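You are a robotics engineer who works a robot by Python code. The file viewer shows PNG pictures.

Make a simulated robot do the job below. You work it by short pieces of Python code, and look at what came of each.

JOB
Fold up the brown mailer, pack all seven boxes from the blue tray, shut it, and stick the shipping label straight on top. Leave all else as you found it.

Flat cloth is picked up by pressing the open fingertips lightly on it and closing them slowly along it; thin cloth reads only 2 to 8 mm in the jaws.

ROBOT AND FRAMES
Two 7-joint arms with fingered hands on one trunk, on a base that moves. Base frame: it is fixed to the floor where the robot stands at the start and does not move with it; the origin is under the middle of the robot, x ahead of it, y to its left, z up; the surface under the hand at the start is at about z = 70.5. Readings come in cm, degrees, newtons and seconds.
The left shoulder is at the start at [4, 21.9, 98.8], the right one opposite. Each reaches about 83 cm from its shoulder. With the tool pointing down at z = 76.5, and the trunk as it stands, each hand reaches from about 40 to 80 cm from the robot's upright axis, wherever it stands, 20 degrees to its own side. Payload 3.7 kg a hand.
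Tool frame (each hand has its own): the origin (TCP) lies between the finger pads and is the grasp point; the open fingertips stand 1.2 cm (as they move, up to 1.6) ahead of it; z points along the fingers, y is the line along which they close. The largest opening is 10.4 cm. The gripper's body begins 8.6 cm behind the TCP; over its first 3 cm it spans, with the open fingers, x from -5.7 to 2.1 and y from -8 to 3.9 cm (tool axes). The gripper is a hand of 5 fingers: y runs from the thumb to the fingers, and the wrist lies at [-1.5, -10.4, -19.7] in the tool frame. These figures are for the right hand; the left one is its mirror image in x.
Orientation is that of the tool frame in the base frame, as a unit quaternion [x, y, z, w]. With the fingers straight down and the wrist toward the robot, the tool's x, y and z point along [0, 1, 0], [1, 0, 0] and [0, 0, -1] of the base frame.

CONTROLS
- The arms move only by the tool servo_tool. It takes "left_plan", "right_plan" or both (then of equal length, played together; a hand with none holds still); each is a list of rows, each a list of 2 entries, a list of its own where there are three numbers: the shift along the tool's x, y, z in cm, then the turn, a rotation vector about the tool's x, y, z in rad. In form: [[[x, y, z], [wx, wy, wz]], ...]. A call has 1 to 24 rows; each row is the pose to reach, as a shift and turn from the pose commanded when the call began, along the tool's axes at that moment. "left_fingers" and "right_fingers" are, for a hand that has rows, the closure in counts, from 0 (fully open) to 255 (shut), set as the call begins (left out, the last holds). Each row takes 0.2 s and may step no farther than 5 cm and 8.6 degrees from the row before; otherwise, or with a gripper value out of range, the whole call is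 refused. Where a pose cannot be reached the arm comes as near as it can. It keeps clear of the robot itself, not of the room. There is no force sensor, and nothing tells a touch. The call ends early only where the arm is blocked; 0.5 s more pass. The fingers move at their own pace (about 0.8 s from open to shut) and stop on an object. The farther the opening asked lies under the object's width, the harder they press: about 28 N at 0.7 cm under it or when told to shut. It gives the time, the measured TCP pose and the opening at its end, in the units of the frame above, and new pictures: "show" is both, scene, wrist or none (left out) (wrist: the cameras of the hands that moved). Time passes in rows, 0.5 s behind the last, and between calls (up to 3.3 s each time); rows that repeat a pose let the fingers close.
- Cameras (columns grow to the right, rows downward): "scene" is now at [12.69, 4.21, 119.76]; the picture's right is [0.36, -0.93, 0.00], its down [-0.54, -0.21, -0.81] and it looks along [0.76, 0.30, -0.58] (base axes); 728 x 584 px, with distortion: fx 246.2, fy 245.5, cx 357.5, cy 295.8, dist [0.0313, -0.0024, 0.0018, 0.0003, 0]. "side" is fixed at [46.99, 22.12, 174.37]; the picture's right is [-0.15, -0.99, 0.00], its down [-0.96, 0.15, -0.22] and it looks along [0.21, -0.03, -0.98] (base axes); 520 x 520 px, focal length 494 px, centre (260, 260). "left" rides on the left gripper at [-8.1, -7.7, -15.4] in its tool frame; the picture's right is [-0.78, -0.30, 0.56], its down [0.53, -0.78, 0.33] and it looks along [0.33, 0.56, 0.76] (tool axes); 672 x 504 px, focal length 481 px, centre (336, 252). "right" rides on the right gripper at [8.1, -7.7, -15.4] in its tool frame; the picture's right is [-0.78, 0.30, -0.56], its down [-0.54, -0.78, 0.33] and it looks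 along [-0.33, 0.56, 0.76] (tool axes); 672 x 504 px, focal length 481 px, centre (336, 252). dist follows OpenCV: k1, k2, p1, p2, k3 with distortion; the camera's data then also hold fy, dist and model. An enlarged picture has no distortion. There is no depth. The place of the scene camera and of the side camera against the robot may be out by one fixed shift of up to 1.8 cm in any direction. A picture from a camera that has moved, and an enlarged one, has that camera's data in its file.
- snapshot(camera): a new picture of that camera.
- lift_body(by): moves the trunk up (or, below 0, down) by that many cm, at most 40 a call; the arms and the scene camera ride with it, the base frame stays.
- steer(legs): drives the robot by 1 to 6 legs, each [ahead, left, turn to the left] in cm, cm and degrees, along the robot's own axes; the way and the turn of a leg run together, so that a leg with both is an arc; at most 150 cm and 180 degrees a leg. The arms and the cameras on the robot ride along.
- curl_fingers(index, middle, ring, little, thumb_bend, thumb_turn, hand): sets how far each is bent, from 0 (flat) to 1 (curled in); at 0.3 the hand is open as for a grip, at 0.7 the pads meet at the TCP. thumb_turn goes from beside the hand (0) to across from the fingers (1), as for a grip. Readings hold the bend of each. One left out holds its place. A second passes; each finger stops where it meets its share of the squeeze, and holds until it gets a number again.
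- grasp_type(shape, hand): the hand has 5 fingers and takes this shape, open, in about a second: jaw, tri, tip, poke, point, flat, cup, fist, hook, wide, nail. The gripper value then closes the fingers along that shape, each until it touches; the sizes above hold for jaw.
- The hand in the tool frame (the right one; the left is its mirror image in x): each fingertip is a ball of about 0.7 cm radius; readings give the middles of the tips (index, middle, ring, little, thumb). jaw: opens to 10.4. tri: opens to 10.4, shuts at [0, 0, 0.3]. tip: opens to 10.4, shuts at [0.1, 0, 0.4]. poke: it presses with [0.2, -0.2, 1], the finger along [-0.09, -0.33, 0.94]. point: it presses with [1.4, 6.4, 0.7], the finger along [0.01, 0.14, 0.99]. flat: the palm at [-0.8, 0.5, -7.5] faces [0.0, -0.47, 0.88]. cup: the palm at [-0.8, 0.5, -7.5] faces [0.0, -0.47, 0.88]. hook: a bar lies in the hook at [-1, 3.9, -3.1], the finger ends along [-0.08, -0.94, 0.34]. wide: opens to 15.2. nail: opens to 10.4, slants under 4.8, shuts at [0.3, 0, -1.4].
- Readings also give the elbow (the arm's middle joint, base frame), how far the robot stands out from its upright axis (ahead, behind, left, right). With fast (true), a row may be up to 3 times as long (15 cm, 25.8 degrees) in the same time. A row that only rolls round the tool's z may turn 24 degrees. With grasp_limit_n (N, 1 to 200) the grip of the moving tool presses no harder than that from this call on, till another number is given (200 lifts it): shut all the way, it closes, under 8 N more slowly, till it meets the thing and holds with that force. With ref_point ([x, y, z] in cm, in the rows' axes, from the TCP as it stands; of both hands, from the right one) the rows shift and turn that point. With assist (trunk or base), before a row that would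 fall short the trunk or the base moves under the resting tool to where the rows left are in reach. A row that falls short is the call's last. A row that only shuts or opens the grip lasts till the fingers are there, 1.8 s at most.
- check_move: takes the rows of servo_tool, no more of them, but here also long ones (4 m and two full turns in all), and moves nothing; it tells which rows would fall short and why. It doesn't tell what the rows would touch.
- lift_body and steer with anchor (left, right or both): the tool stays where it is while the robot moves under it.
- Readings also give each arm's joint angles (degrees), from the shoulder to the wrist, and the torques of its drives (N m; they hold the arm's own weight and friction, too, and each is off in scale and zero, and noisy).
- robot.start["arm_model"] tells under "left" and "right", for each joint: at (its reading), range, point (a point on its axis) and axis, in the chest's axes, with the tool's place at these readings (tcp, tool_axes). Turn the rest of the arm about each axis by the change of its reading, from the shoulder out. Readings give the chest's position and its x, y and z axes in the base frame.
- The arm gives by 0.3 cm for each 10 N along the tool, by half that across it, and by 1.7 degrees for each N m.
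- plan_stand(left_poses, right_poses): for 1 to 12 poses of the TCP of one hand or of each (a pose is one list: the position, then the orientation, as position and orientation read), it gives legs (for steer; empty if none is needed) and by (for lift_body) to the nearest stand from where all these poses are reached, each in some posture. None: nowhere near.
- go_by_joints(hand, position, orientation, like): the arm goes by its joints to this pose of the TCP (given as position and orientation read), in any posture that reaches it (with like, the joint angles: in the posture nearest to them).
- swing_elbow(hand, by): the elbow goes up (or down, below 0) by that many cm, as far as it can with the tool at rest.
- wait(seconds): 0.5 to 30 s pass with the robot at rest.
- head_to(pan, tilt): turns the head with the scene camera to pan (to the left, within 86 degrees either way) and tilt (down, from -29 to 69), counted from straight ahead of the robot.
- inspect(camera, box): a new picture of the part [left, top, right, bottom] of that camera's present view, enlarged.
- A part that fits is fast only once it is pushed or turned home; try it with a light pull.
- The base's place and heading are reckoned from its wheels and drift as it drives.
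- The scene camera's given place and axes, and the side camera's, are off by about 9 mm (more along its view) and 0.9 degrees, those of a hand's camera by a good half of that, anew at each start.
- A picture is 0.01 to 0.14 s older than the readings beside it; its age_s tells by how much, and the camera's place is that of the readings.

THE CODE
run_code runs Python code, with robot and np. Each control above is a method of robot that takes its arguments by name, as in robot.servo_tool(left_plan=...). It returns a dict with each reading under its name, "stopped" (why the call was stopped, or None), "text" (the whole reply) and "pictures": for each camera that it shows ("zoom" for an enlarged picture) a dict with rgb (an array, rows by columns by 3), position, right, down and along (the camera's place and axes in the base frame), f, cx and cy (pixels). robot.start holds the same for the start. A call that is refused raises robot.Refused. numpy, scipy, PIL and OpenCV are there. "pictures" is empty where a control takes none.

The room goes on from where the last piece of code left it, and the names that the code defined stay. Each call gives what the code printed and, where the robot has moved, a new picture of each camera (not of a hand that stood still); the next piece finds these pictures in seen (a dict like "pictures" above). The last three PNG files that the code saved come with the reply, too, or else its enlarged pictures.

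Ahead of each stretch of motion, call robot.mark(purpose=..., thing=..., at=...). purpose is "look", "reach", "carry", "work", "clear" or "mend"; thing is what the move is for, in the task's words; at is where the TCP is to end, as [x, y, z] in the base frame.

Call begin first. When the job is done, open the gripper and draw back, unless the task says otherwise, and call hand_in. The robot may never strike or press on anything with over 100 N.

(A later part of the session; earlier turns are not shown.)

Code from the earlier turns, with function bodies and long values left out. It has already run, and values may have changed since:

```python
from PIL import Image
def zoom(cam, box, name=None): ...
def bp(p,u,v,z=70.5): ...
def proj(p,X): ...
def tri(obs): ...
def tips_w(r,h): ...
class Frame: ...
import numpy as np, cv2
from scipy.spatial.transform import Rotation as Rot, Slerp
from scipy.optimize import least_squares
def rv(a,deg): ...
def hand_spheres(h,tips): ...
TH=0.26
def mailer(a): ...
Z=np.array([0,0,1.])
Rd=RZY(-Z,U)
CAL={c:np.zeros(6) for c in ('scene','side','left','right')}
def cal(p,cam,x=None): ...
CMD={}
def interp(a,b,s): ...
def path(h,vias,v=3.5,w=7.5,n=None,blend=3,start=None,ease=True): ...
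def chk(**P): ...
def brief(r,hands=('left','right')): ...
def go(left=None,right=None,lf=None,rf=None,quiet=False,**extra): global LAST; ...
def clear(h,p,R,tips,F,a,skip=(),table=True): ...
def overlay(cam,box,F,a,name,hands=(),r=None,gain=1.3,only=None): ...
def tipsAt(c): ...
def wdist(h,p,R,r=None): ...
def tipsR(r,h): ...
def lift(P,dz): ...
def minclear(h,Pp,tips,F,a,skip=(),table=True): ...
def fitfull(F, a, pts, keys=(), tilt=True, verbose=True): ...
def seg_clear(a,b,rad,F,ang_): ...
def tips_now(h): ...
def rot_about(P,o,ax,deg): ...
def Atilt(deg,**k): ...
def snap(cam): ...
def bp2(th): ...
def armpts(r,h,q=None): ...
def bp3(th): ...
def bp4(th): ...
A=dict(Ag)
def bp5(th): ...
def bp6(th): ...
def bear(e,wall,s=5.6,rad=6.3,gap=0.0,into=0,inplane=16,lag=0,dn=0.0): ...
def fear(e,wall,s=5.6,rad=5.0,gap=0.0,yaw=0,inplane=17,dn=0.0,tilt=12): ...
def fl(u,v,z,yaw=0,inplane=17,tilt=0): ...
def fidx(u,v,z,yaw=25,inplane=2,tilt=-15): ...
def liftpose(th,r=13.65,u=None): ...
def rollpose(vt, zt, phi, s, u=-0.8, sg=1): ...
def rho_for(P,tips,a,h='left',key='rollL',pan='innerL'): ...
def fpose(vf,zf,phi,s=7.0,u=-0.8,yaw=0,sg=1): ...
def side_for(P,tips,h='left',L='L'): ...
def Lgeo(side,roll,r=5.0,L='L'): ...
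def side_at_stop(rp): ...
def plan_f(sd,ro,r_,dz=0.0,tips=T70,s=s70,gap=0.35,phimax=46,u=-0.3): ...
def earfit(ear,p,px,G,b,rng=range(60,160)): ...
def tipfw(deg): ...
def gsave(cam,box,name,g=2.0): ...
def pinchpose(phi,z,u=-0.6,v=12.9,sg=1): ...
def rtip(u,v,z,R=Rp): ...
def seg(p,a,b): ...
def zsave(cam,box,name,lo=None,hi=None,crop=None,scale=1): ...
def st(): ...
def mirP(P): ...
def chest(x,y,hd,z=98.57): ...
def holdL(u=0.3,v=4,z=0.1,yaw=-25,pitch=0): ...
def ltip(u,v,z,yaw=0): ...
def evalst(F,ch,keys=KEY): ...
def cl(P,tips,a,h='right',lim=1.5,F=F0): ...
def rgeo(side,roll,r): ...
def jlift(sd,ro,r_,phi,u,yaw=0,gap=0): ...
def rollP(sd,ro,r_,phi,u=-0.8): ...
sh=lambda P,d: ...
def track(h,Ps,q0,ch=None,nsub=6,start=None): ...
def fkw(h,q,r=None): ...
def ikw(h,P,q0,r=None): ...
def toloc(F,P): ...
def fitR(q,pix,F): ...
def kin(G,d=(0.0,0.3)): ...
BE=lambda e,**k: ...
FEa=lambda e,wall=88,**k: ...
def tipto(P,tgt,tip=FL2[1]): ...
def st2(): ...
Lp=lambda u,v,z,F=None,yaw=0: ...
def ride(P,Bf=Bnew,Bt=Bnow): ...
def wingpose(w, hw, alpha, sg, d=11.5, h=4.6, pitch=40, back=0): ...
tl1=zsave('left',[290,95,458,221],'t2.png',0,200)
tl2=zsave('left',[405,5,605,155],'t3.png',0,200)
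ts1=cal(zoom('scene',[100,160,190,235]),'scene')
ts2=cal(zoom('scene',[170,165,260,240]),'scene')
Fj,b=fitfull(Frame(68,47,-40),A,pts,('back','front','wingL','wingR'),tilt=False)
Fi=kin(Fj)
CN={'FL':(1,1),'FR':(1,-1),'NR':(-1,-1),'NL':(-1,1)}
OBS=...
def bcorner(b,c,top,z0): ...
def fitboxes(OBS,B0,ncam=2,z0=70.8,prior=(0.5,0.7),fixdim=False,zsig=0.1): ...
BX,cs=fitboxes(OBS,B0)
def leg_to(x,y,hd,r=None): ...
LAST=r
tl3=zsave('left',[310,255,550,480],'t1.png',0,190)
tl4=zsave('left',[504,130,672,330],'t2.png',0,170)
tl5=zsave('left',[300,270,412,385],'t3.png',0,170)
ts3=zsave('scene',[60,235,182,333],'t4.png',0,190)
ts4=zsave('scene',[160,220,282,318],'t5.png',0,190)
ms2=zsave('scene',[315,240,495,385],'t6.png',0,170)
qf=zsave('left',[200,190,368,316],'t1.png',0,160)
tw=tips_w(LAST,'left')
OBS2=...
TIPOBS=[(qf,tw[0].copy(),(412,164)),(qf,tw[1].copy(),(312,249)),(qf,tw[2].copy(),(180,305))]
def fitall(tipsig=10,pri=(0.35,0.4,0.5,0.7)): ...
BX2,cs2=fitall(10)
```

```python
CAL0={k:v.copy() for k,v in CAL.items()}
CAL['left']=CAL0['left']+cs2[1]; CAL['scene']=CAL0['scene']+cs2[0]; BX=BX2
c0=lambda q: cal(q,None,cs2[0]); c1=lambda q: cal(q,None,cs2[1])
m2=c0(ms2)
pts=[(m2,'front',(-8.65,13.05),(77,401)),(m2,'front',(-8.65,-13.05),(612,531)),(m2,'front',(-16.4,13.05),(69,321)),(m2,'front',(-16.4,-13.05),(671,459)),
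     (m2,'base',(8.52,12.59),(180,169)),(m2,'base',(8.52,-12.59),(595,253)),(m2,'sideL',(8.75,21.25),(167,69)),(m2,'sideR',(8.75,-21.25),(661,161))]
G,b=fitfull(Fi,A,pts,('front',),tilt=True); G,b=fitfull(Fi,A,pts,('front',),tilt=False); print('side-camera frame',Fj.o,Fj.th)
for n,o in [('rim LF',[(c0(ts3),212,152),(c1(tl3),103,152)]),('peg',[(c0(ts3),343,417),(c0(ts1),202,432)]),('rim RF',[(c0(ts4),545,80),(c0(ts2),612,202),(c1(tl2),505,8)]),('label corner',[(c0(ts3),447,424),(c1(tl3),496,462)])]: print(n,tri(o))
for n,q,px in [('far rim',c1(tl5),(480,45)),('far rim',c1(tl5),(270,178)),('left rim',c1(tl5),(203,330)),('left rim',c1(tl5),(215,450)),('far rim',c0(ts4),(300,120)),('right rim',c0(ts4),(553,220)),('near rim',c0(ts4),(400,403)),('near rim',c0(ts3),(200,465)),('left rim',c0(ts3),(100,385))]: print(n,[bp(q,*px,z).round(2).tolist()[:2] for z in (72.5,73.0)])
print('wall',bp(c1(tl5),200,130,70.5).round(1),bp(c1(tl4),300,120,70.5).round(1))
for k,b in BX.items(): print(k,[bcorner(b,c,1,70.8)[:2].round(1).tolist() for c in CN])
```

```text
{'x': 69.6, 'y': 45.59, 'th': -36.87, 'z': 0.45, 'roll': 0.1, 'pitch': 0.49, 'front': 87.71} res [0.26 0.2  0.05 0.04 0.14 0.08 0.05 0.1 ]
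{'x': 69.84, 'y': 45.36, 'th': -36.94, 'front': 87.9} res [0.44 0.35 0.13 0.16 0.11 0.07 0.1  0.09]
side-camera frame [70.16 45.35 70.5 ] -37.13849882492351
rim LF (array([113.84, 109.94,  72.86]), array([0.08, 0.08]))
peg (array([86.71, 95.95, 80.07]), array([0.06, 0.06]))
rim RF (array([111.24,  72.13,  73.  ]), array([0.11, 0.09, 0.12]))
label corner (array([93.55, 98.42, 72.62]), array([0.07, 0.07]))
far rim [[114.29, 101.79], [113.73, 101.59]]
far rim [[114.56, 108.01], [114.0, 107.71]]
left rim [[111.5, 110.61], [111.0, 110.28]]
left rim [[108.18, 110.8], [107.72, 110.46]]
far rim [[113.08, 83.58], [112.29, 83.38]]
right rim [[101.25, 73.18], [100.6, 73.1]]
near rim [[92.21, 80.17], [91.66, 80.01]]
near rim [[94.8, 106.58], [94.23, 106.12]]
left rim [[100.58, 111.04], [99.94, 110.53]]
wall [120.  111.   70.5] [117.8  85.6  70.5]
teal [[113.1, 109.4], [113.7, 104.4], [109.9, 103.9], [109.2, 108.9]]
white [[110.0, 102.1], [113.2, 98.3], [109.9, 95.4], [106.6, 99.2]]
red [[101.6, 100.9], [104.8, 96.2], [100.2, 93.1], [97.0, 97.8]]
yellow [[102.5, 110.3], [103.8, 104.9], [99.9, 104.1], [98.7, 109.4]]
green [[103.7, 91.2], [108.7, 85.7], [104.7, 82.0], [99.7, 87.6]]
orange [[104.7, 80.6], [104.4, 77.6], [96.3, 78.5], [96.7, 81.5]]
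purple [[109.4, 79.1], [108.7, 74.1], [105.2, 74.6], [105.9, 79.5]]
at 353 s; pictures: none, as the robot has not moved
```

```python
MP=[(ms2,n,uv,px) for _,n,uv,px in pts]; Mm=mailer(dict(A,front=88))
def fitall2(tipsig=10,pri=(0.4,0.4,0.5,0.7)):
    ks=list(OBS2); n=6*len(ks); x0=np.r_[np.concatenate([BX[k] for k in ks]),70.8,np.zeros(12),0,0,0,69.8,45.4,-37]
    def f(x):
        r=[]; z=x[n]; cs=x[n+1:n+13].reshape(2,6); dr=x[n+13:n+16]; Rd_=rv(Z,dr[2]); cc=np.array([33.8,71.1,0]); G=Frame(*x[n+16:])
        for i,k in enumerate(ks):
            b=x[6*i:6*i+6]
            for O,old in ((OBS2,0),(OBS,1)):
                for q,ci,T,Bo in O[k]:
                    qq=cal(q,None,cs[ci])
                    for top,D in((1,T),(0,Bo)):
                        for c,px in D.items():
                            P=bcorner(b,c,top,z)
                            if old: P=Rd_@(P-cc)+cc+[dr[0],dr[1],0]
                            r+=list((proj(qq,P)[0]-px)/(3 if old else 1.5))
        for q,nm,uv,px in MP: r+=list((proj(cal(q,None,cs[0]),G.w(Mm[nm]['R']@np.array([uv[0],uv[1],TH/2])+Mm[nm]['t']))[0]-px)/3)
        for q,P,px in TIPOBS: r+=list((proj(cal(q,None,cs[1]),P)[0]-px)/tipsig)
        return np.r_[r,(z-70.8)/0.1,cs[0,:3]/pri[0],cs[0,3:]/pri[1],cs[1,:3]/pri[2],cs[1,3:]/pri[3],dr/[0.7,0.7,0.5]]
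    s=least_squares(f,x0,loss='soft_l1'); x=s.x
    print('z0',x[n].round(2),'cams',x[n+1:n+13].reshape(2,6).round(2).tolist(),'drift',x[n+13:n+16].round(2),'mailer',x[n+16:].round(2),'rms',np.sqrt(np.mean(s.fun**2)).round(2))
    out={k:x[6*i:6*i+6] for i,k in enumerate(ks)}
    for k in ks: print(k,out[k].round(2))
    return out,x[n+1:n+13].reshape(2,6),Frame(*x[n+16:]),x[n]
BX,cs2,Fi,Z0=fitall2()
CAL['left']=CAL0['left']+cs2[1]; CAL['scene']=CAL0['scene']+cs2[0]
Sp,ra,na=hand_spheres('left',tipsAt(130))
for n_,p_,r_ in zip(na,Sp,ra): print(n_,p_.round(1),round(r_,1),end=' | ')
```

```text
z0 70.79 cams [[-0.07, -0.27, 0.32, -0.28, 0.14, 0.37], [0.26, -0.59, 0.46, -0.15, -0.12, 0.25]] drift [-0.07 -0.25  0.06] mailer [ 70.    45.63 -36.9 ] rms 0.74
teal [111.52 106.68   7.32   3.87   4.99   2.42]
white [109.95  98.79  40.86   4.45   5.     1.87]
red [100.96  97.08  34.02   5.52   5.57   1.72]
yellow [101.29 107.22  12.93   3.91   5.5    2.35]
green [104.25  86.73  42.13   5.41   7.49   2.14]
orange [100.56  79.69  -6.49   8.04   3.     2.41]
purple [107.32  76.96  -7.6    3.54   5.     1.68]
indexP [-0.9  2.4 -8.1] 1.0 | indexP [-0.9  2.6 -7.7] 0.9 | indexP [-0.9  2.9 -7.2] 0.9 | indexP [-0.9  3.1 -6.8] 0.9 | indexP [-0.8  3.3 -6.4] 0.9 | indexP [-0.8  3.5 -5.9] 0.9 | indexP [-0.8  3.8 -5.5] 0.9 | indexP [-0.8  4.  -5.1] 0.9 | indexP [-0.8  4.2 -4.6] 0.9 | indexP [-0.8  4.4 -4.2] 0.9 | indexM [-0.8  4.4 -4.2] 0.9 | indexM [-0.7  4.4 -3.7] 0.9 | indexM [-0.7  4.4 -3.3] 0.9 | indexM [-0.7  4.4 -2.8] 0.9 | indexM [-0.7  4.4 -2.3] 0.9 | indexM [-0.7  4.3 -1.9] 0.8 | index [-0.7  4.3 -1.9] 0.8 | index [-0.7  4.1 -1.4] 0.8 | index [-0.6  3.9 -1. ] 0.8 | index [-0.6  3.7 -0.5] 0.7 | index [-0.6  3.5 -0.1] 0.7 | index [-0.6  3.2  0.4] 0.7 | palm [-0.9  1.9 -8.4] 1.4 | palm [-0.8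  1.5 -8.6] 1.4 | palm [-0.8  1.1 -8.8] 1.4 | palm [-0.7  0.7 -9.1] 1.5 | palm [-0.6  0.2 -9.3] 1.5 | palm [-0.6 -0.2 -9.5] 1.5 | palm [-0.5 -0.6 -9.7] 1.5 | palm [ -0.4  -1.  -10. ] 1.6 | palm [ -0.4  -1.4 -10.2] 1.6 | palm [ -0.3  -1.8 -10.4] 1.6 | palm [ -0.2  -2.3 -10.6] 1.6 | palm [ -0.1  -2.7 -10.9] 1.7 | palm [ -0.1  -3.1 -11.1] 1.7 | palm [ -0.   -3.5 -11.3] 1.7 | middleP [ 1.   2.6 -8.2] 1.0 | middleP [ 1.   2.8 -7.8] 0.9 | middleP [ 1.   3.1 -7.4] 0.9 | middleP [ 1.   3.3 -7. ] 0.9 | middleP [ 1.   3.6 -6.6] 0.9 | middleP [ 1.   3.8 -6.2] 0.9 | middleP [ 1.   4.1 -5.8] 0.9 | middleP [ 1.   4.3 -5.4] 0.9 | middleP [ 1.   4.6 -5. ] 0.9 | middleP [ 1.   4.8 -4.6] 0.9 | middleP [ 1.   5.1 -4.2] 0.9 | middleM [ 1.   5.1 -4.2] 0.9 | middleM [ 1.1  5.1 -3.8] 0.9 | middleM [ 1.1  5.  -3.3] 0.9 | middleM [ 1.1  5.  -2.9] 0.9 | middleM [ 1.1  4.9 -2.5] 0.9 | middleM [ 1.1  4.9 -2.1] 0.9 | middleM [ 1.1  4.8 -1.7] 0.8 | middle [ 1.1  4.8 -1.7] 0.8 | middle [ 1.1  4.6 -1.3] 0.8 | middle [ 1.1  4.3 -1. ] 0.8 | middle [ 1.1  4.  -0.6] 0.8 | middle [ 1.1  3.8 -0.3] 0.7 | middle [1.1 3.5 0.1] 0.7 | middle [1.1 3.2 0.4] 0.7 | palm [ 1.   2.1 -8.5] 1.4 | palm [ 1.   1.7 -8.7] 1.4 | palm [ 1.   1.2 -8.9] 1.4 | palm [ 1.   0.8 -9.1] 1.5 | palm [ 1.   0.4 -9.4] 1.5 | palm [ 1.  -0.1 -9.6] 1.5 | palm [ 1.  -0.5 -9.8] 1.5 | palm [  1.   -0.9 -10. ] 1.6 | palm [  1.   -1.3 -10.2] 1.6 | palm [  1.   -1.8 -10.4] 1.6 | palm [  1.   -2.2 -10.7] 1.6 | palm [  1.   -2.6 -10.9] 1.7 | palm [  1.   -3.1 -11.1] 1.7 | palm [  1.   -3.5 -11.3] 1.7 | ringP [ 2.8  2.3 -8.4] 1.0 | ringP [ 2.8  2.5 -8. ] 0.9 | ringP [ 2.8  2.8 -7.6] 0.9 | ringP [ 2.8  3.  -7.3] 0.9 | ringP [ 2.8  3.3 -6.9] 0.9 | ringP [ 2.8  3.5 -6.5] 0.9 | ringP [ 2.8  3.8 -6.1] 0.9 | ringP [ 2.8  4.  -5.7] 0.9 | ringP [ 2.8  4.3 -5.4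] 0.9 | ringP [ 2.8  4.5 -5. ] 0.9 | ringP [ 2.8  4.8 -4.6] 0.9 | ringM [ 2.8  4.8 -4.6] 0.9 | ringM [ 2.8  4.8 -4.1] 0.9 | ringM [ 2.8  4.7 -3.6] 0.9 | ringM [ 2.8  4.7 -3.1] 0.9 | ringM [ 2.8  4.7 -2.7] 0.9 | ringM [ 2.8  4.7 -2.2] 0.8 | ring [ 2.8  4.7 -2.2] 0.8 | ring [ 2.8  4.5 -1.8] 0.8 | ring [ 2.8  4.2 -1.4] 0.8 | ring [ 2.8  4.  -1.1] 0.8 | ring [ 2.8  3.8 -0.7] 0.7 | ring [ 2.8  3.6 -0.4] 0.7 | ring [2.7 3.3 0. ] 0.7 | palm [ 2.8  1.8 -8.7] 1.4 | palm [ 2.7  1.4 -8.9] 1.4 | palm [ 2.7  0.9 -9.1] 1.4 | palm [ 2.6  0.5 -9.4] 1.5 | palm [ 2.5  0.  -9.6] 1.5 | palm [ 2.5 -0.4 -9.8] 1.5 | palm [  2.4  -0.8 -10. ] 1.5 | palm [  2.3  -1.3 -10.2] 1.6 | palm [  2.3  -1.7 -10.4] 1.6 | palm [  2.2  -2.2 -10.6] 1.6 | palm [  2.2  -2.6 -10.9] 1.6 | palm [  2.1  -3.1 -11.1] 1.7 | palm [  2.   -3.5 -11.3] 1.7 | littleP [ 4.6  1.7 -8.9] 1.0 | littleP [ 4.6  2.  -8.5] 0.9 | littleP [ 4.6  2.3 -8.1] 0.9 | littleP [ 4.5  2.5 -7.7] 0.9 | littleP [ 4.5  2.8 -7.3] 0.9 | littleP [ 4.5  3.1 -6.9] 0.9 | littleP [ 4.5  3.4 -6.5] 0.9 | littleP [ 4.5  3.6 -6.1] 0.9 | littleP [ 4.4  3.9 -5.7] 0.9 | littleM [ 4.4  3.9 -5.7] 0.9 | littleM [ 4.4  3.9 -5.2] 0.9 | littleM [ 4.4  4.  -4.8] 0.9 | littleM [ 4.4  4.  -4.4] 0.9 | littleM [ 4.4  4.  -4. ] 0.9 | littleM [ 4.3  4.1 -3.6] 0.8 | little [ 4.3  4.1 -3.6] 0.8 | little [ 4.3  3.9 -3.2] 0.8 | little [ 4.3  3.8 -2.8] 0.8 | little [ 4.3  3.6 -2.4] 0.7 | little [ 4.3  3.5 -1.9] 0.7 | little [ 4.2  3.3 -1.5] 0.7 | palm [ 4.6  1.2 -9.2] 1.4 | palm [ 4.5  0.8 -9.4] 1.4 | palm [ 4.3  0.3 -9.6] 1.5 | palm [ 4.2 -0.1 -9.8] 1.5 | palm [  4.   -0.5 -10. ] 1.5 | palm [  3.9  -0.9 -10.2] 1.5 | palm [  3.7  -1.4 -10.3] 1.6 | palm [  3.6  -1.8 -10.5] 1.6 | palm [  3.4  -2.2 -10.7] 1.6 | palm [  3.3  -2.6 -10.9] 1.6 | palm [  3.2  -3.1 -11.1] 1.7 | palm [  3.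   -3.5 -11.3] 1.7 | thumbMC [-0.3 -1.9 -9.2] 1.6 | thumbMC [-0.3 -2.1 -8.8] 1.6 | thumbMC [-0.3 -2.3 -8.4] 1.5 | thumbMC [-0.3 -2.5 -8. ] 1.5 | thumbMC [-0.2 -2.7 -7.6] 1.4 | thumbMC [-0.2 -2.9 -7.2] 1.4 | thumbMC [-0.2 -3.1 -6.8] 1.4 | thumbMC [-0.2 -3.3 -6.4] 1.3 | thumbMC [-0.2 -3.5 -6. ] 1.3 | thumbMC [-0.2 -3.7 -5.6] 1.2 | thumbMC [-0.2 -3.9 -5.2] 1.2 | thumbP [-0.2 -3.9 -5.2] 1.0 | thumbP [-0.1 -3.9 -4.7] 0.9 | thumbP [-0.1 -4.  -4.2] 0.9 | thumbP [-0.1 -4.  -3.7] 0.9 | thumbP [-0.1 -4.  -3.2] 0.9 | thumbP [-0.1 -4.1 -2.7] 0.9 | thumbP [-0.1 -4.1 -2.2] 0.9 | thumb [-0.1 -4.1 -2.2] 0.8 | thumb [-0.1 -4.  -1.8] 0.8 | thumb [-0.  -3.8 -1.4] 0.8 | thumb [-0.  -3.7 -1. ] 0.8 | thumb [-0.  -3.6 -0.6] 0.7 | thumb [-0.  -3.5 -0.2] 0.7 | thumb [-0.  -3.3  0.3] 0.7 | flange [  1.5  -6.3 -14.3] 3.6 | flange [  1.5  -6.6 -14.6] 3.6 | flange [  1.5  -6.9 -15. ] 3.7 | flange [  1.5  -7.2 -15.4] 3.7 | flange [  1.5  -7.4 -15.8] 3.7 | flange [  1.5  -7.7 -16.1] 3.8 | flange [  1.5  -8.  -16.5] 3.8 | wrist [  1.5 -10.4 -19.7] 5.8 | wrist [  1.5 -10.4 -19.7] 5.8 | heel [  1.5  -6.2 -14.1] 2.8 | heel [  1.5  -5.9 -13.7] 2.7 | heel [  1.5  -5.5 -13.4] 2.7 | heel [  1.5  -5.2 -13. ] 2.6 | heel [  1.5  -4.8 -12.7] 2.6 | heel [  1.5  -4.5 -12.4] 2.5 | heel [  1.5  -4.2 -12. ] 2.4 | heel [  1.5  -3.8 -11.6] 2.4 | heel [  1.5  -3.5 -11.3] 2.3 | cam [ -8.8  -8.8 -16.9] 2.6 | cam [ -8.8  -8.8 -16.9] 2.6 | bracket [ -8.8  -8.8 -16.9] 1.0 | bracket [ -8.3  -8.8 -16.9] 1.0 | bracket [ -7.8  -8.8 -17. ] 1.0 | bracket [ -7.3  -8.8 -17. ] 1.0 | bracket [ -6.8  -8.8 -17. ] 1.0 | bracket [ -6.3  -8.8 -17. ] 1.0 | bracket [ -5.8  -8.8 -17. ] 1.0 | bracket [ -5.3  -8.7 -17. ] 1.0 | bracket [ -4.9  -8.7 -17.1] 1.0 | bracket [ -4.4  -8.7 -17.1] 1.0 | bracket [ -3.9  -8.7 -17.1] 1.0 | bracket [ -3.4  -8.7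 -17.1] 1.0 | bracket [ -2.9  -8.7 -17.1] 1.0 | bracket [ -2.4  -8.7 -17.2] 1.0 | bracket [ -1.9  -8.7 -17.2] 1.0 | bracket [ -1.4  -8.7 -17.2] 1.0 | bracket [ -0.9  -8.7 -17.2] 1.0 | bracket [ -0.5  -8.6 -17.2] 1.0 | bracket [  0.   -8.6 -17.2] 1.0 | bracket [  0.5  -8.6 -17.3] 1.0 | bracket [  1.   -8.6 -17.3] 1.0 | bracket [  1.5  -8.6 -17.3] 1.0 |
at 353 s; pictures: none, as the robot has not moved
```

```python
robot.mark(purpose='reach',thing='yellow box (points set)',at=[101.3,107.2,72.3])
LAST=robot.grasp_type(shape='tri',hand='left'); brief(LAST,('left',))
q=zsave('scene',[0,130,150,280],'t1.png')
```

```text
left p [91.23 97.45 92.13] err [-0.05 -0.03  0.04] rot [ 0.2 -0.1  0. ] w 9.68 
   q [94.8, 119.6, -71.4, 128.8, 65.0, -68.3, 44.7] tau [-0.01, -1.58, 7.51, -1.07, -0.55, 0.77, 0.03] 
   tips [[-0.97, 5.88, 0.32], [0.91, 5.9, 0.39], [2.52, -0.76, -5.34], [3.72, -1.04, -5.66], [-0.03, -5.91, 0.16]] [0.31, 0.3, 0.94, 0.93, 0.34, 0.97]
t 354.3 stopped None chest [33.9, 70.83, 98.21]
at 355 s; pictures: scene, side, t1.png
```

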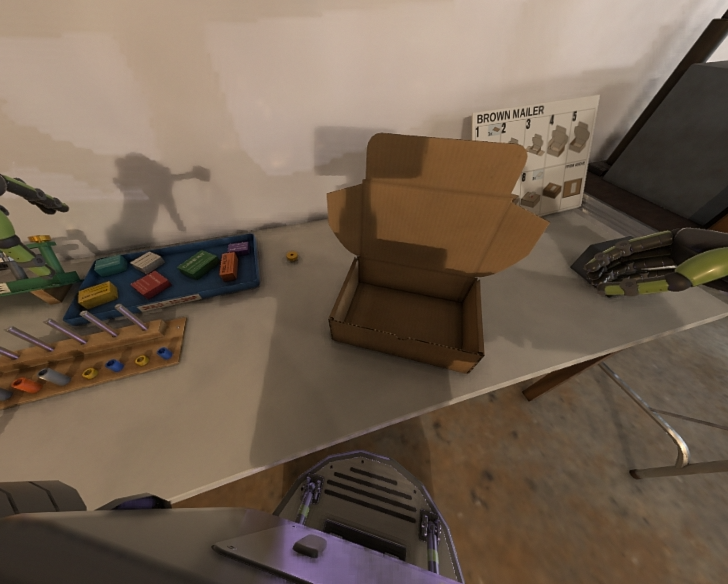

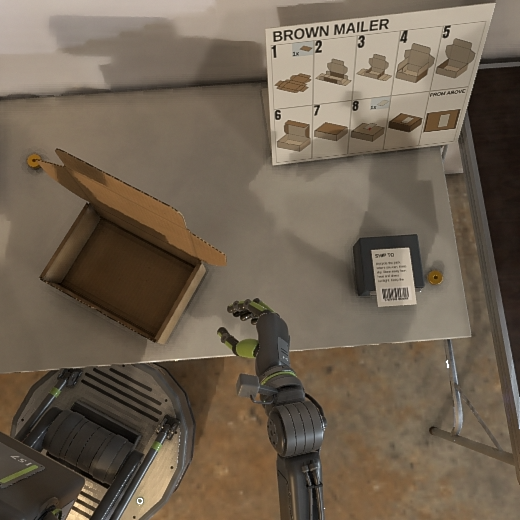

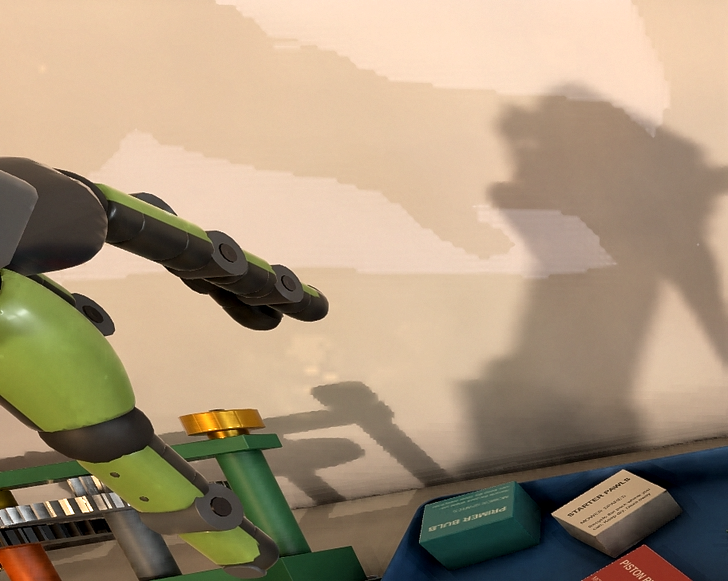

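```python
c0=lambda q: cal(q,None,cs2[0]); c1=lambda q: cal(q,None,cs2[1])
print('stand plate',tri([(c0(ts3),150,263),(c1(tl3),107,262)])[0].round(1),'block',tri([(c0(ts3),105,213),(c1(tl3),60,241)])[0].round(1),'nut',tri([(q,222,415),(cal(seen['left'],'left'),241,312)]) if 'left' in seen else bp(q,222,415,81))
print('rim LF',tri([(c0(ts3),212,152),(c1(tl3),103,152)]),'RF',tri([(c0(ts4),545,80),(c0(ts2),612,202),(c1(tl2),505,8)]))
def TRI(op): y=op/2+0.7; return np.array([[0.95,y,0.35],[-0.9,y,0.4],[-2.5,-0.76,-5.3],[-3.7,-1,-5.7],[0,-y,0.25]])
cnt=lambda op: int(round(255*(1-op/10.4)))
def slab(a,b,t,z0,z1):
    a=np.array(a,float); b=np.array(b,float); d=b-a; return np.array([*(a+b)/2,np.degrees(np.arctan2(d[1],d[0])),np.linalg.norm(d),t,z1-z0]),z0
FIX={'farrim':slab((113.95,110.2),(111.3,72.3),0.4,70.5,72.95),'leftrim':slab((113.9,110.25),(94.3,110.9),0.4,70.5,72.95),'nearrim':slab((94.6,110.9),(91.3,73.6),0.4,70.5,72.95),'rightrim':slab((111.2,72.3),(91.3,73.6),0.4,70.5,72.95),
     'wall':slab((121.3,125),(116.2,60),2,70.5,170),'pegs':slab((85.5,93),(87.5,125),5,70.5,80.8),'stand':slab((104,121),(118,120),12,70.5,83)}
OBJ={k:(BX[k].copy(),Z0) for k in BX}
def dcub(S,ra,b,z0):
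    L=(S-[b[0],b[1],z0+b[5]/2])@rv(Z,b[2]); q=np.abs(L)-np.array(b[3:6])/2
    return np.linalg.norm(np.maximum(q,0),axis=1)+np.minimum(q.max(1),0)-ra
def clo(Ps,tips,skip=(),h='left',lim=1.5,objs=None):
    S0_,ra,na=hand_spheres(h,tips); out={}
    for i,P in enumerate(Ps):
        S=P[0]+S0_@P[1].T
        for k,(b,z0) in {**FIX,**(OBJ if objs is None else objs)}.items():
            if k in skip: continue
            d=dcub(S,ra,b,z0); j=d.argmin()
            if d[j]<lim and (k not in out or d[j]<out[k][0]): out[k]=(round(float(d[j]),2),str(na[j]),i)
    return out
def Rhand(yaw,roll=0): return rv(Z,yaw)@Rd@rv([0,1,0],roll)
def gpose(k,axis=0,dx=0,dy=0,roll=0,zt=1.5):
    b,z0=OBJ[k]; yaw=b[2]+axis; R0=Rhand(yaw); return np.array([b[0],b[1],z0+zt])-R0[:,0]*dx+R0[:,1]*dy,Rhand(yaw,roll)
def wid(k,axis): return BX[k][3] if axis%180==0 else BX[k][4]
print(Rhand(0,10)@[0,0,-1])
PLAN={'yellow':dict(axis=0,dx=0.3,roll=0,at=(-4.2,7.1)),'white':dict(axis=0,dx=-0.7,roll=0,at=(-4.2,0.25)),'teal':dict(axis=0,dx=0,roll=0,at=(-4.2,-6.55)),
      'green':dict(axis=0,dx=1.1,roll=10,at=(3.2,6.3)),'orange':dict(axis=-90,dx=1.1,roll=10,at=(3.2,-0.7)),'purple':dict(axis=0,dx=0.6,roll=10,at=(2.6,-6.75)),'red':dict(axis=0,dx=0.8,roll=10,at=(3.2,6.3))}
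def ppose(k,zb=0.26,zt=1.5):
    p=PLAN[k]; R0=Rhand(Fi.th-90); return Fi.w([*p['at'],zb+zt+0.08])-R0[:,0]*p['dx'],Rhand(Fi.th-90,p['roll'])
def placed(k,zb=0.26):
    p=PLAN[k]; c=Fi.w([*p['at'],0]); return np.array([c[0],c[1],Fi.th-90-p['axis'],*BX[k][3:]]),70.5+zb
objs=dict(OBJ)
for k,p in PLAN.items():
    w=wid(k,p['axis']); G=gpose(k,p['axis'],p['dx'],0,p['roll']); zb=0.26+(BX['green'][5] if k=='red' else 0); Pp=ppose(k,zb)
    print(k,'pick',round(wdist('left',*G)),clo([G],TRI(w+1.8),(k,),objs=objs))
    objs[k]=placed(k,zb)
    print('   place',round(wdist('left',*Pp)),clo([Pp],TRI(w+0.7),(k,),objs=objs),{a:v for a,v in clear('left',*Pp,TRI(w+0.7),Fi,A).items() if v[0]<1.5})
```

```text
stand plate [109.2 111.9  71.4] block [109.8 112.4  73.6] nut (array([110.41, 111.96,  82.84]), array([0.14, 0.14]))
rim LF (array([113.86, 109.98,  72.85]), array([0.07, 0.07])) RF (array([111.2 ,  72.28,  72.96]), array([0.12, 0.06, 0.14]))
[ 0.   -0.17  0.98]
yellow pick 46 {'leftrim': (0.77, 'middle', 0)}
   place 38 {} {'base': (0.48, 'middle'), 'innerL': (0.53, 'thumbMC'), 'table': (0.74, 'middle'), 'stripL': (0.79, 'thumbMC'), 'earFL': (0.83, 'thumbMC'), 'sideL': (1.13, 'thumbMC')}
white pick 52 {'farrim': (-0.83, 'index', 0), 'teal': (0.35, 'middle', 0), 'red': (1.0, 'thumb', 0)}
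   place 41 {'yellow': (0.5, 'thumb', 0)} {'base': (0.48, 'middle'), 'table': (0.74, 'middle')}
teal pick 56 {'farrim': (0.21, 'middle', 0), 'wall': (1.49, 'middleP', 0)}
   place 42 {'white': (0.59, 'thumb', 0)} {'innerR': (0.1, 'middleP'), 'earFR': (0.4, 'middleP'), 'base': (0.48, 'middle'), 'sideR': (0.7, 'middleP'), 'table': (0.74, 'middle'), 'stripR': (0.99, 'middleP')}
green pick 50 {'orange': (0.87, 'thumb', 0)}
   place 42 {} {'base': (0.37, 'index'), 'table': (0.63, 'index'), 'innerL': (1.07, 'thumbP'), 'stripL': (1.32, 'thumbMC'), 'earBL': (1.37, 'thumbP')}
orange pick 50 {'rightrim': (1.24, 'middleM', 0)}
   place 43 {'green': (0.54, 'thumb', 0)} {'base': (0.37, 'index'), 'table': (0.63, 'index')}
purple pick 49 {'farrim': (-0.61, 'middle', 0), 'rightrim': (1.44, 'index', 0)}
   place 45 {'orange': (0.46, 'thumb', 0)} {'innerR': (-0.02, 'middleP'), 'earBR': (0.28, 'middleP'), 'base': (0.37, 'index'), 'sideR': (0.58, 'middleP'), 'table': (0.63, 'index'), 'stripR': (0.84, 'middleP'), 'earFR': (1.26, 'indexP')}
red pick 45 {}
   place 42 {'green': (0.84, 'index', 0), 'orange': (1.17, 'index', 0)} {'innerL': (1.03, 'thumbP'), 'stripL': (1.21, 'thumbP'), 'earBL': (1.33, 'thumbP')}
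at 355 s; pictures: none, as the robot has not moved
```

```python
qs=zsave('scene',[0,215,110,303],'t1.png',0,200)
qs2=zsave('left',[190,290,350,430],'t2.png',0,200)
qs3=zsave('side',[0,100,60,200],'t3.png',0,200)
```

```text
at 357 s; pictures: t1.png, t2.png, t3.png
```

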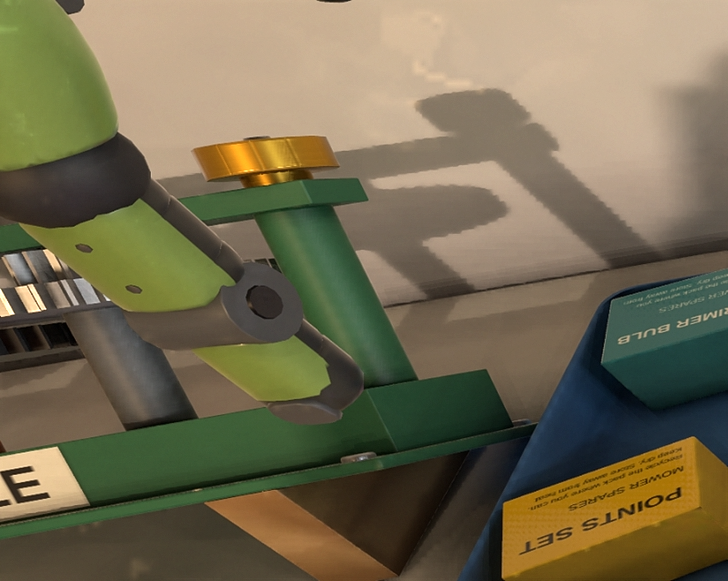

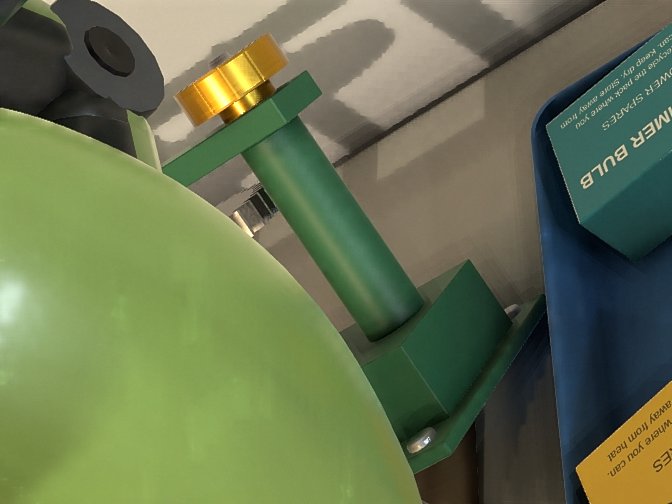

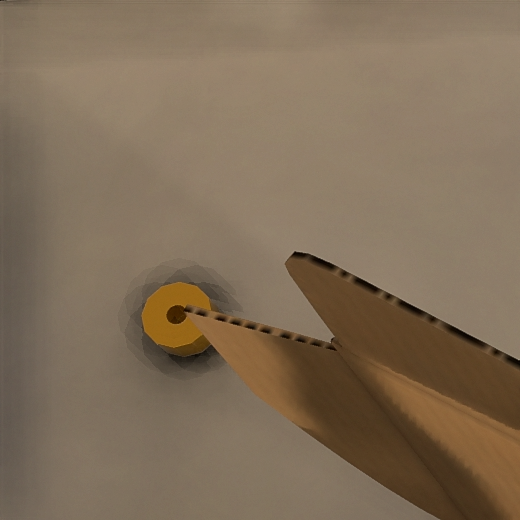

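```python
for n,o in [('nut top',[(qs,257,138),(qs2,219,58)]),('bar corner',[(qs,358,179),(qs2,306,70),(c0(ts1),96,100)]),('bar corner low',[(qs,368,200),(qs2,322,92),(c0(ts1),99,124)]),('block top',[(qs,486,369),(qs2,470,259),(c0(ts1),162,287),(c1(tl1),30,302)]),('block near',[(qs,366,390),(qs2,402,347),(c0(ts1),45,275)]),('post foot',[(qs,378,378),(qs2,395,322)])]:
    X,res=tri(o); print(n,X.round(1),res.round(2))
```

```text
nut top [112.8 113.5  82. ] [0.04 0.04]
bar corner [113.  112.3  79.9] [0.08 0.14 0.21]
bar corner low [112.7 112.5  79.2] [0.01 0.07 0.07]
block top [110.  112.5  73.5] [0.03 0.05 0.1  0.14]
block near [105.7 112.7  76.5] [0.11 0.1  0.2 ]
post foot [107.3 113.3  75.8] [0.08 0.08]
at 357 s; pictures: none, as the robot has not moved
```

```python
FIX['stand']=slab((103.8,118),(114.6,118),11.7,70.5,82.8)
PLAN={'yellow':dict(axis=0,dx=0.9,roll=10,at=(3.7,7.15)),'teal':dict(axis=0,dx=0.6,roll=14,at=(3.8,0.75)),'white':dict(axis=0,dx=-1.0,roll=10,at=(2.2,-5.9)),
      'green':dict(axis=0,dx=0,roll=0,at=(-3.3,6.35)),'orange':dict(axis=-90,dx=0,roll=0,at=(-3.0,-0.45)),'purple':dict(axis=0,dx=0,roll=0,at=(-3.8,-6.3)),'red':dict(axis=0,dx=0,roll=0,at=(-3.3,6.35))}
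objs=dict(OBJ)
for k,p in PLAN.items():
    w=wid(k,p['axis']); G=gpose(k,p['axis'],p['dx'],0,p['roll']); zb=0.26+(BX['green'][5] if k=='red' else 0); Pp=ppose(k,zb)
    print(k,'pick',round(wdist('left',*G)),clo([G],TRI(w+1.8),(k,),objs=objs))
    objs[k]=placed(k,zb)
    print('   place',round(wdist('left',*Pp)),clo([Pp],TRI(w+0.6),(k,),objs=objs),{a:v for a,v in clear('left',*Pp,TRI(w+0.6),Fi,A).items() if v[0]<1.5 and a not in('table',) and not a.startswith(('ear','side'))})
k='yellow'; p=PLAN[k]; G=gpose(k,p['axis'],p['dx'],0,p['roll']); H=lift(G,4.5)
Pl=path('left',[(G[0]+[-2,-1,10],interp(CMD['left'],G,0.8)[1]),H],v=3,blend=3); print(len(Pl),clo(Pl,TRI(9)))
def carry(k,G,Pp,up=17):
    a=lift(G,5.5); z=70.5+up
    m1=(np.array([G[0][0]-9,G[0][1]-12,z]),interp(G,Pp,0.13)[1])
    R0=Rot.from_matrix(G[1]); 
    return a,m1
_=chk(left=[H,G,lift(G,12),(np.array([80,72,88.]),Rhand(-55,10)),lift(ppose(k),12),ppose(k)])
```

```text
yellow pick 45 {'stand': (1.34, 'littleP', 0)}
   place 42 {} {'base': (0.37, 'index'), 'innerL': (0.5, 'thumbMC'), 'stripL': (0.8, 'thumbMC')}
teal pick 55 {'farrim': (0.32, 'middle', 0), 'wall': (1.15, 'middleP', 0)}
   place 42 {'yellow': (0.3, 'thumb', 0)} {'base': (0.31, 'index')}
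white pick 54 {'farrim': (-0.72, 'index', 0), 'red': (0.92, 'thumb', 0)}
   place 45 {'teal': (0.32, 'thumb', 0)} {'base': (0.37, 'index'), 'innerR': (0.73, 'middleP'), 'stripR': (1.49, 'middleP')}
green pick 47 {}
   place 40 {} {'base': (0.48, 'middle'), 'innerL': (1.05, 'thumbMC'), 'stripL': (1.25, 'thumbMC')}
orange pick 54 {'rightrim': (1.11, 'middleM', 0)}
   place 41 {'white': (1.06, 'middle', 0), 'green': (0.4, 'thumb', 0)} {'base': (0.48, 'middle')}
purple pick 48 {'farrim': (-0.76, 'middle', 0)}
   place 42 {'orange': (0.32, 'thumb', 0)} {'innerR': (0.45, 'middleP'), 'base': (0.48, 'middle'), 'stripR': (1.29, 'middleP')}
red pick 43 {}
   place 39 {'green': (0.88, 'middle', 0), 'orange': (1.09, 'middle', 0)} {'innerL': (1.02, 'thumbP'), 'stripL': (1.18, 'thumbP')}
9 {'stand': (1.34, 'littleP', 8)}
every row is in reach
left fingertips at the last pose, as now bent (base frame): [[72.5, 45.5, 71.7], [73.8, 44.4, 71.9], [78.2, 49.3, 78.0], [79.2, 48.7, 78.9], [80.2, 54.5, 72.1]]
at 360 s; pictures: scene, side
```

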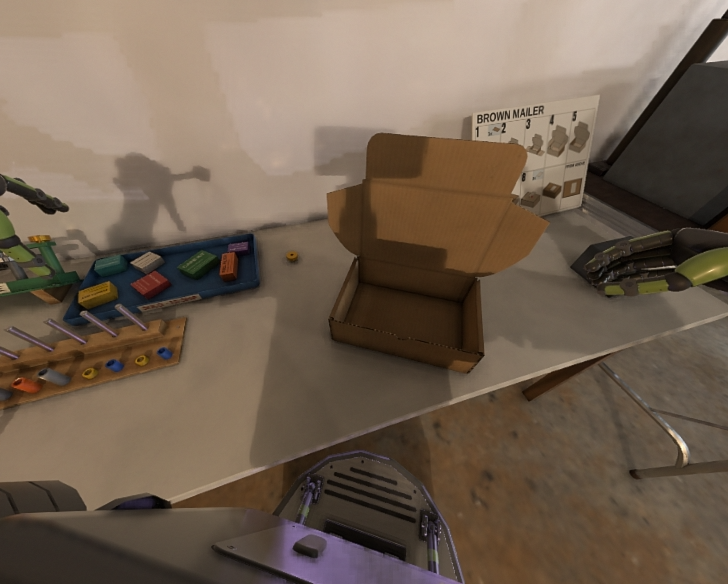

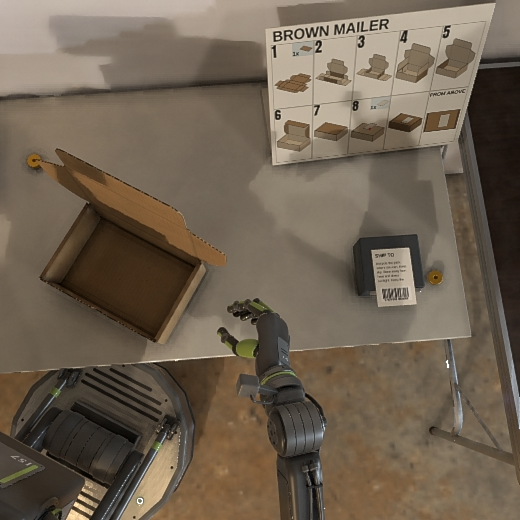

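```python
def drawbox(im,q,b,z0,col=(255,0,0)):
    T=[bcorner(b,c,1,z0) for c in CN]; Bo=[bcorner(b,c,0,z0) for c in CN]
    for L in [T+T[:1]]+[[t,u] for t,u in zip(T,Bo)]:
        cv2.polylines(im,[np.round(proj(q,np.array(L))*16).astype(np.int32)],False,col,1,cv2.LINE_AA,4)
def look(cam,C,rad,name,keys=None,hand='left',hi=190):
    full=cal(seen[cam],cam) if False else snap(cam); u,v=proj(full,C)[0]; d=(np.array(C)-full['position'])@full['along']; s=rad*full['f']/d
    H_,W_w=full['rgb'].shape[:2]; box=[max(0,u-s*1.33),max(0,v-s),min(W_w,u+s*1.33),min(H_,v+s)]
    q=cal(zoom(cam,box),cam); im=np.clip(q['rgb'].astype(float)*255/hi,0,255).astype(np.uint8)
    for k in (OBJ if keys is None else keys): drawbox(im,q,*OBJ[k])
    if hand:
        for t in tips_w(LAST,hand)[[0,1,4]]:
            u,v=proj(q,t)[0]; cv2.circle(im,(int(u),int(v)),int(0.7*q['f']/((t-q['position'])@q['along'])),(0,255,0),1,cv2.LINE_AA)
    Image.fromarray(im).save(name); return q
H=lift(G,4.0); Pl=path('left',[(G[0]+[-2,-1,10],interp(CMD['left'],G,0.8)[1]),H],v=3.2,blend=3)
r=go(left=Pl,lf=cnt(6.2))
ctr=lambda k: np.array([*OBJ[k][0][:2],OBJ[k][1]+OBJ[k][0][5]])
qL=look('left',ctr('yellow')+[3,-1,1],7,'t1.png'); qS=look('scene',ctr('yellow')+[0,0,1],7,'t2.png')
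```

```text
TEXT: ["left joints allow a turn about the tool's z of: [100.0, -130.0]"]
left p [101.5  106.36  76.35] err [0.01 0.02 0.06] rot [-0.   0.  -0.1] w 6.04 
   q [78.9, 99.9, -85.0, 93.3, 57.6, -63.8, 47.9] tau [5.85, 2.85, 8.23, 0.1, -0.57, 0.4, 0.07] 
   tips [[-0.93, 3.75, 0.37], [0.87, 3.76, 0.41], [2.51, -0.67, -5.5], [3.58, -0.83, -6.08], [-0.03, -3.82, 0.25]] [0.46, 0.46, 0.95, 0.96, 0.48, 1.0]
t 363.8 stopped None chest [33.98, 70.83, 98.21]
at 364 s; pictures: scene, left, side, t1.png, t2.png
```

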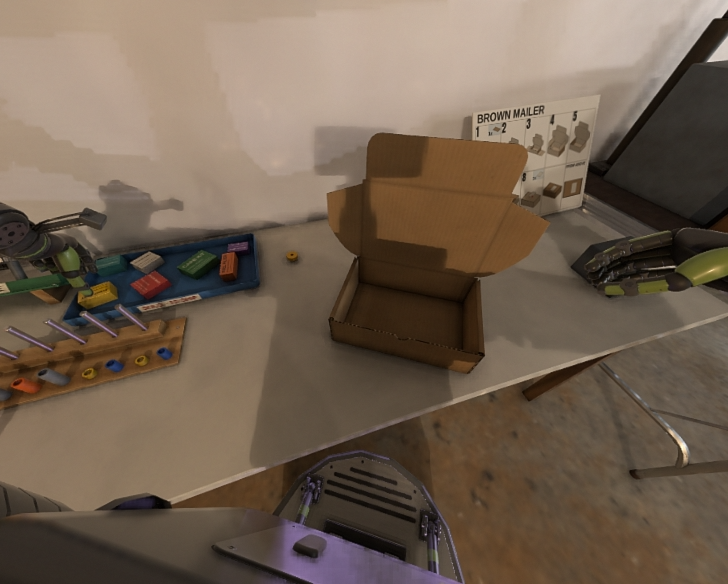

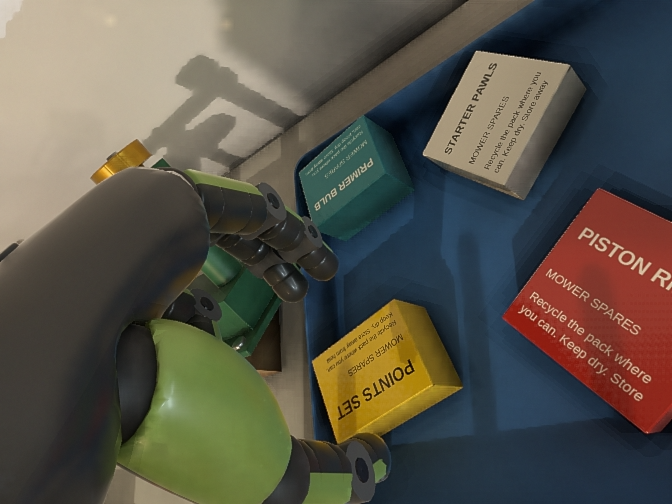

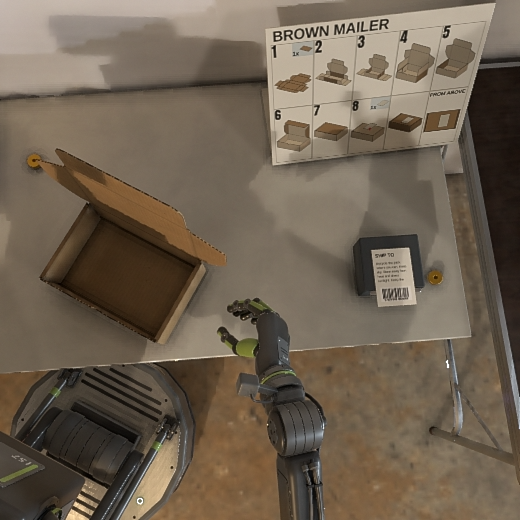

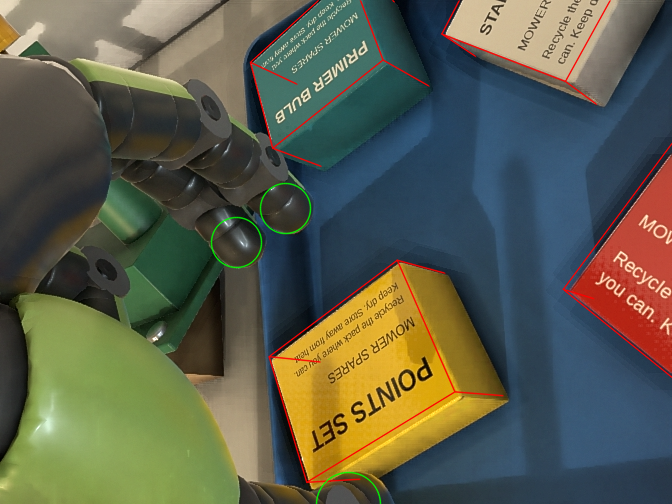

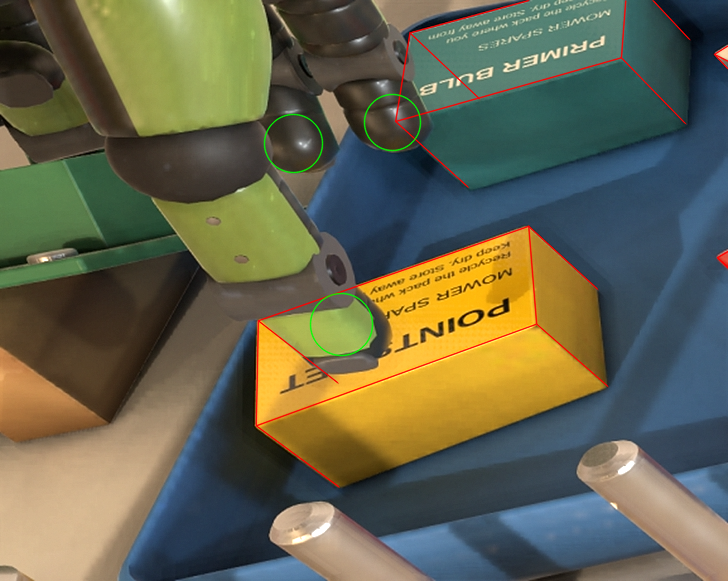

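```python
def grip(G,n=3,hold=1,lim=12,via=()):
    r=go(left=path('left',list(via)+[G],v=2.0,blend=0.6) if via else path('left',[G],n=n),quiet=True)
    r=go(left=[G]*hold,lf=255,grasp_limit_n=lim,quiet=True); t=np.array(r['left_fingertips']); print('width',r['left_gripper_width'],t[[0,1,4]].tolist(),'t',r['time'],r['stopped']); return r
r=grip(G)
qL=look('left',ctr('yellow'),5,'t1.png')
```

```text
TEXT: ["left joints allow a turn about the tool's z of: [100.0, -120.0]"]
TEXT: ["left joints allow a turn about the tool's z of: [100.0, -120.0]"]
width 3.61 [[-0.8, 2.4, 0.38], [0.79, 2.29, 0.4], [0.02, -2.67, 0.22]] t 367.5 None
at 367 s; pictures: scene, left, side, t1.png
```

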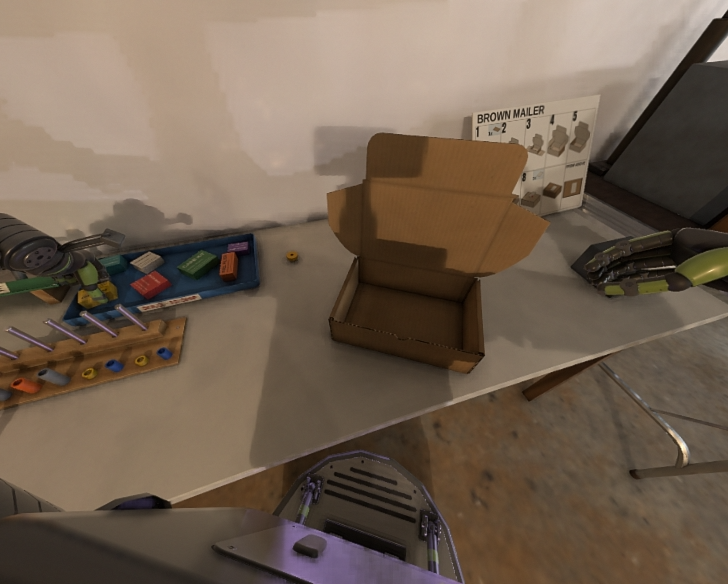

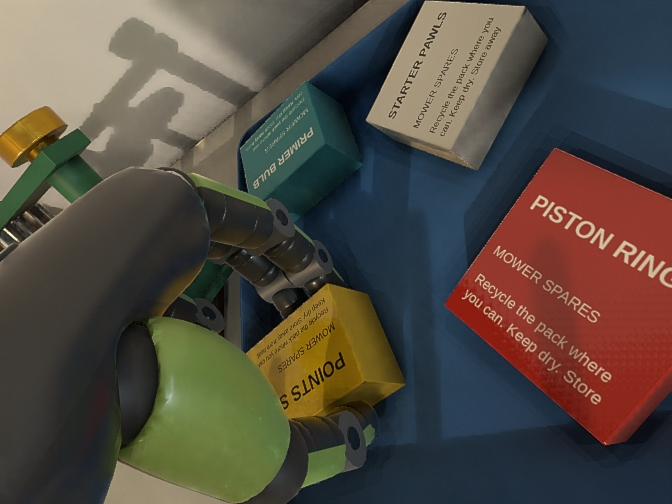

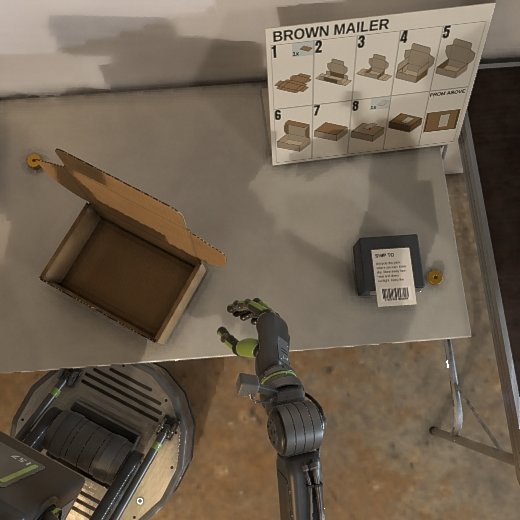

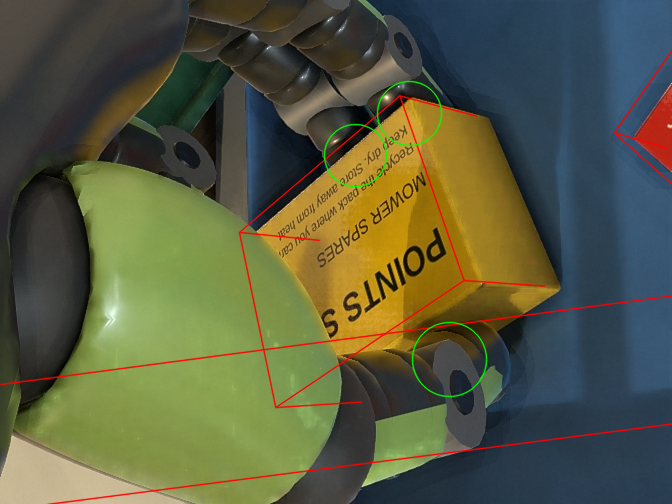

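```python
def yawroll(R):
    y=R[:,1]; yaw=np.degrees(np.arctan2(y[1],y[0])); return yaw,np.degrees(Rot.from_matrix(Rhand(yaw).T@R).as_rotvec())[1]
def bez(P,n=200):
    P=np.array(P,float); t=np.linspace(0,1,n)[:,None]; m=len(P)-1
    from math import comb
    return sum(comb(m,i)*(1-t)**(m-i)*t**i*P[i] for i in range(m+1))
def arc(Pa,Pb,ctrl,n=None,r0=0.05,r1=0.97,v=4.4,w=8.2):
    C=bez([Pa[0]]+list(ctrl)+[Pb[0]]); L=np.r_[0,np.cumsum(np.linalg.norm(np.diff(C,axis=0),axis=1))]
    ya,ra=yawroll(Pa[1]); yb,rb=yawroll(Pb[1])
    for n_ in ([n] if n else range(6,40)):
        wt=np.ones(n_); wt[0]=wt[-1]=0.45; wt[1]=wt[-2]=0.8; s=np.cumsum(wt)/wt.sum()
        f=np.clip((s-r0)/(r1-r0),0,1)
        if n or (np.diff(np.r_[0,s]).max()*L[-1]<=v and np.diff(np.r_[0,f]).max()*np.hypot(yb-ya,rb-ra)<=w): break
    return [(np.array([np.interp(si*L[-1],L,C[:,j]) for j in range(3)]),Rhand(ya+(yb-ya)*fi,ra+(rb-ra)*fi)) for si,fi in zip(s,f)]
def inhand(): t=np.array(LAST['left_fingertips']); return (t[:2,1].mean()+t[4,1])/2
def target(k,zt=1.5):
    zb=0.26+(BX['green'][5] if k=='red' else 0); P=ppose(k,zb,zt); return P[0]-P[1][:,1]*inhand(),P[1]
def carry(k,Pp,hov=10.5):
    G=CMD['left']; Hp=lift(Pp,hov)
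    Pl=arc(G,Hp,[G[0]+[0,0,14],np.array([90,84,90.]),Fi.w([-3,24,19]),Hp[0]+[0,0,4]],r0=0.045)
    tips=tipsR(LAST,'left'); print(len(Pl),clo(Pl,tips,(k,)),{a:v for a,v in minclear('left',Pl,tips,Fi,A).items() if v[0]<2.5},'wd',round(min(wdist('left',*P) for P in Pl)))
    return Pl
Pp=target('yellow'); Pl=carry('yellow',Pp); res=chk(left=Pl)
if 'every row' in res['text']:
    robot.mark(purpose='carry',thing='yellow box (points set) into the mailer',at=list(np.round(Pp[0],1)))
    r=go(left=Pl)
    overlay('left',[0,0,672,504],Fi,A,'t1.png',hands=('left',),gain=1.6,only=('base','back','innerR','innerL','front','stripL','stripR'))
```

```text
20 {} {'table': (2.28, 'index', 0), 'lid': (2.44, 'palm', 19)} wd 33
every row is in reach
left fingertips at the last pose, as now bent (base frame): [[74.5, 48.0, 82.1], [75.8, 47.2, 82.4], [78.1, 49.2, 89.1], [78.9, 48.7, 89.9], [78.2, 51.6, 82.4]]
TEXT: ["left joints allow a turn about the tool's z of: [150.0, -180.0]"]
left p [76.5  49.4  82.63] err [ 0.06 -0.13 -0.21] rot [ 0.3 -0.1 -0.1] w 3.33 
   q [85.5, 40.8, -76.0, 100.9, 101.5, -65.9, -37.2] tau [20.54, 0.35, 9.12, 0.48, 0.23, 0.79, 0.0] 
   tips [[-0.92, 2.3, 0.38], [0.86, 2.3, 0.39], [2.56, -0.47, -6.47], [3.72, -0.66, -7.14], [-0.04, -2.57, 0.28]] [0.57, 0.57, 1.0, 1.0, 0.56, 1.0]
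t 372.5 stopped None chest [33.95, 70.69, 98.09]
at 373 s; pictures: scene, left, side, t1.png
```

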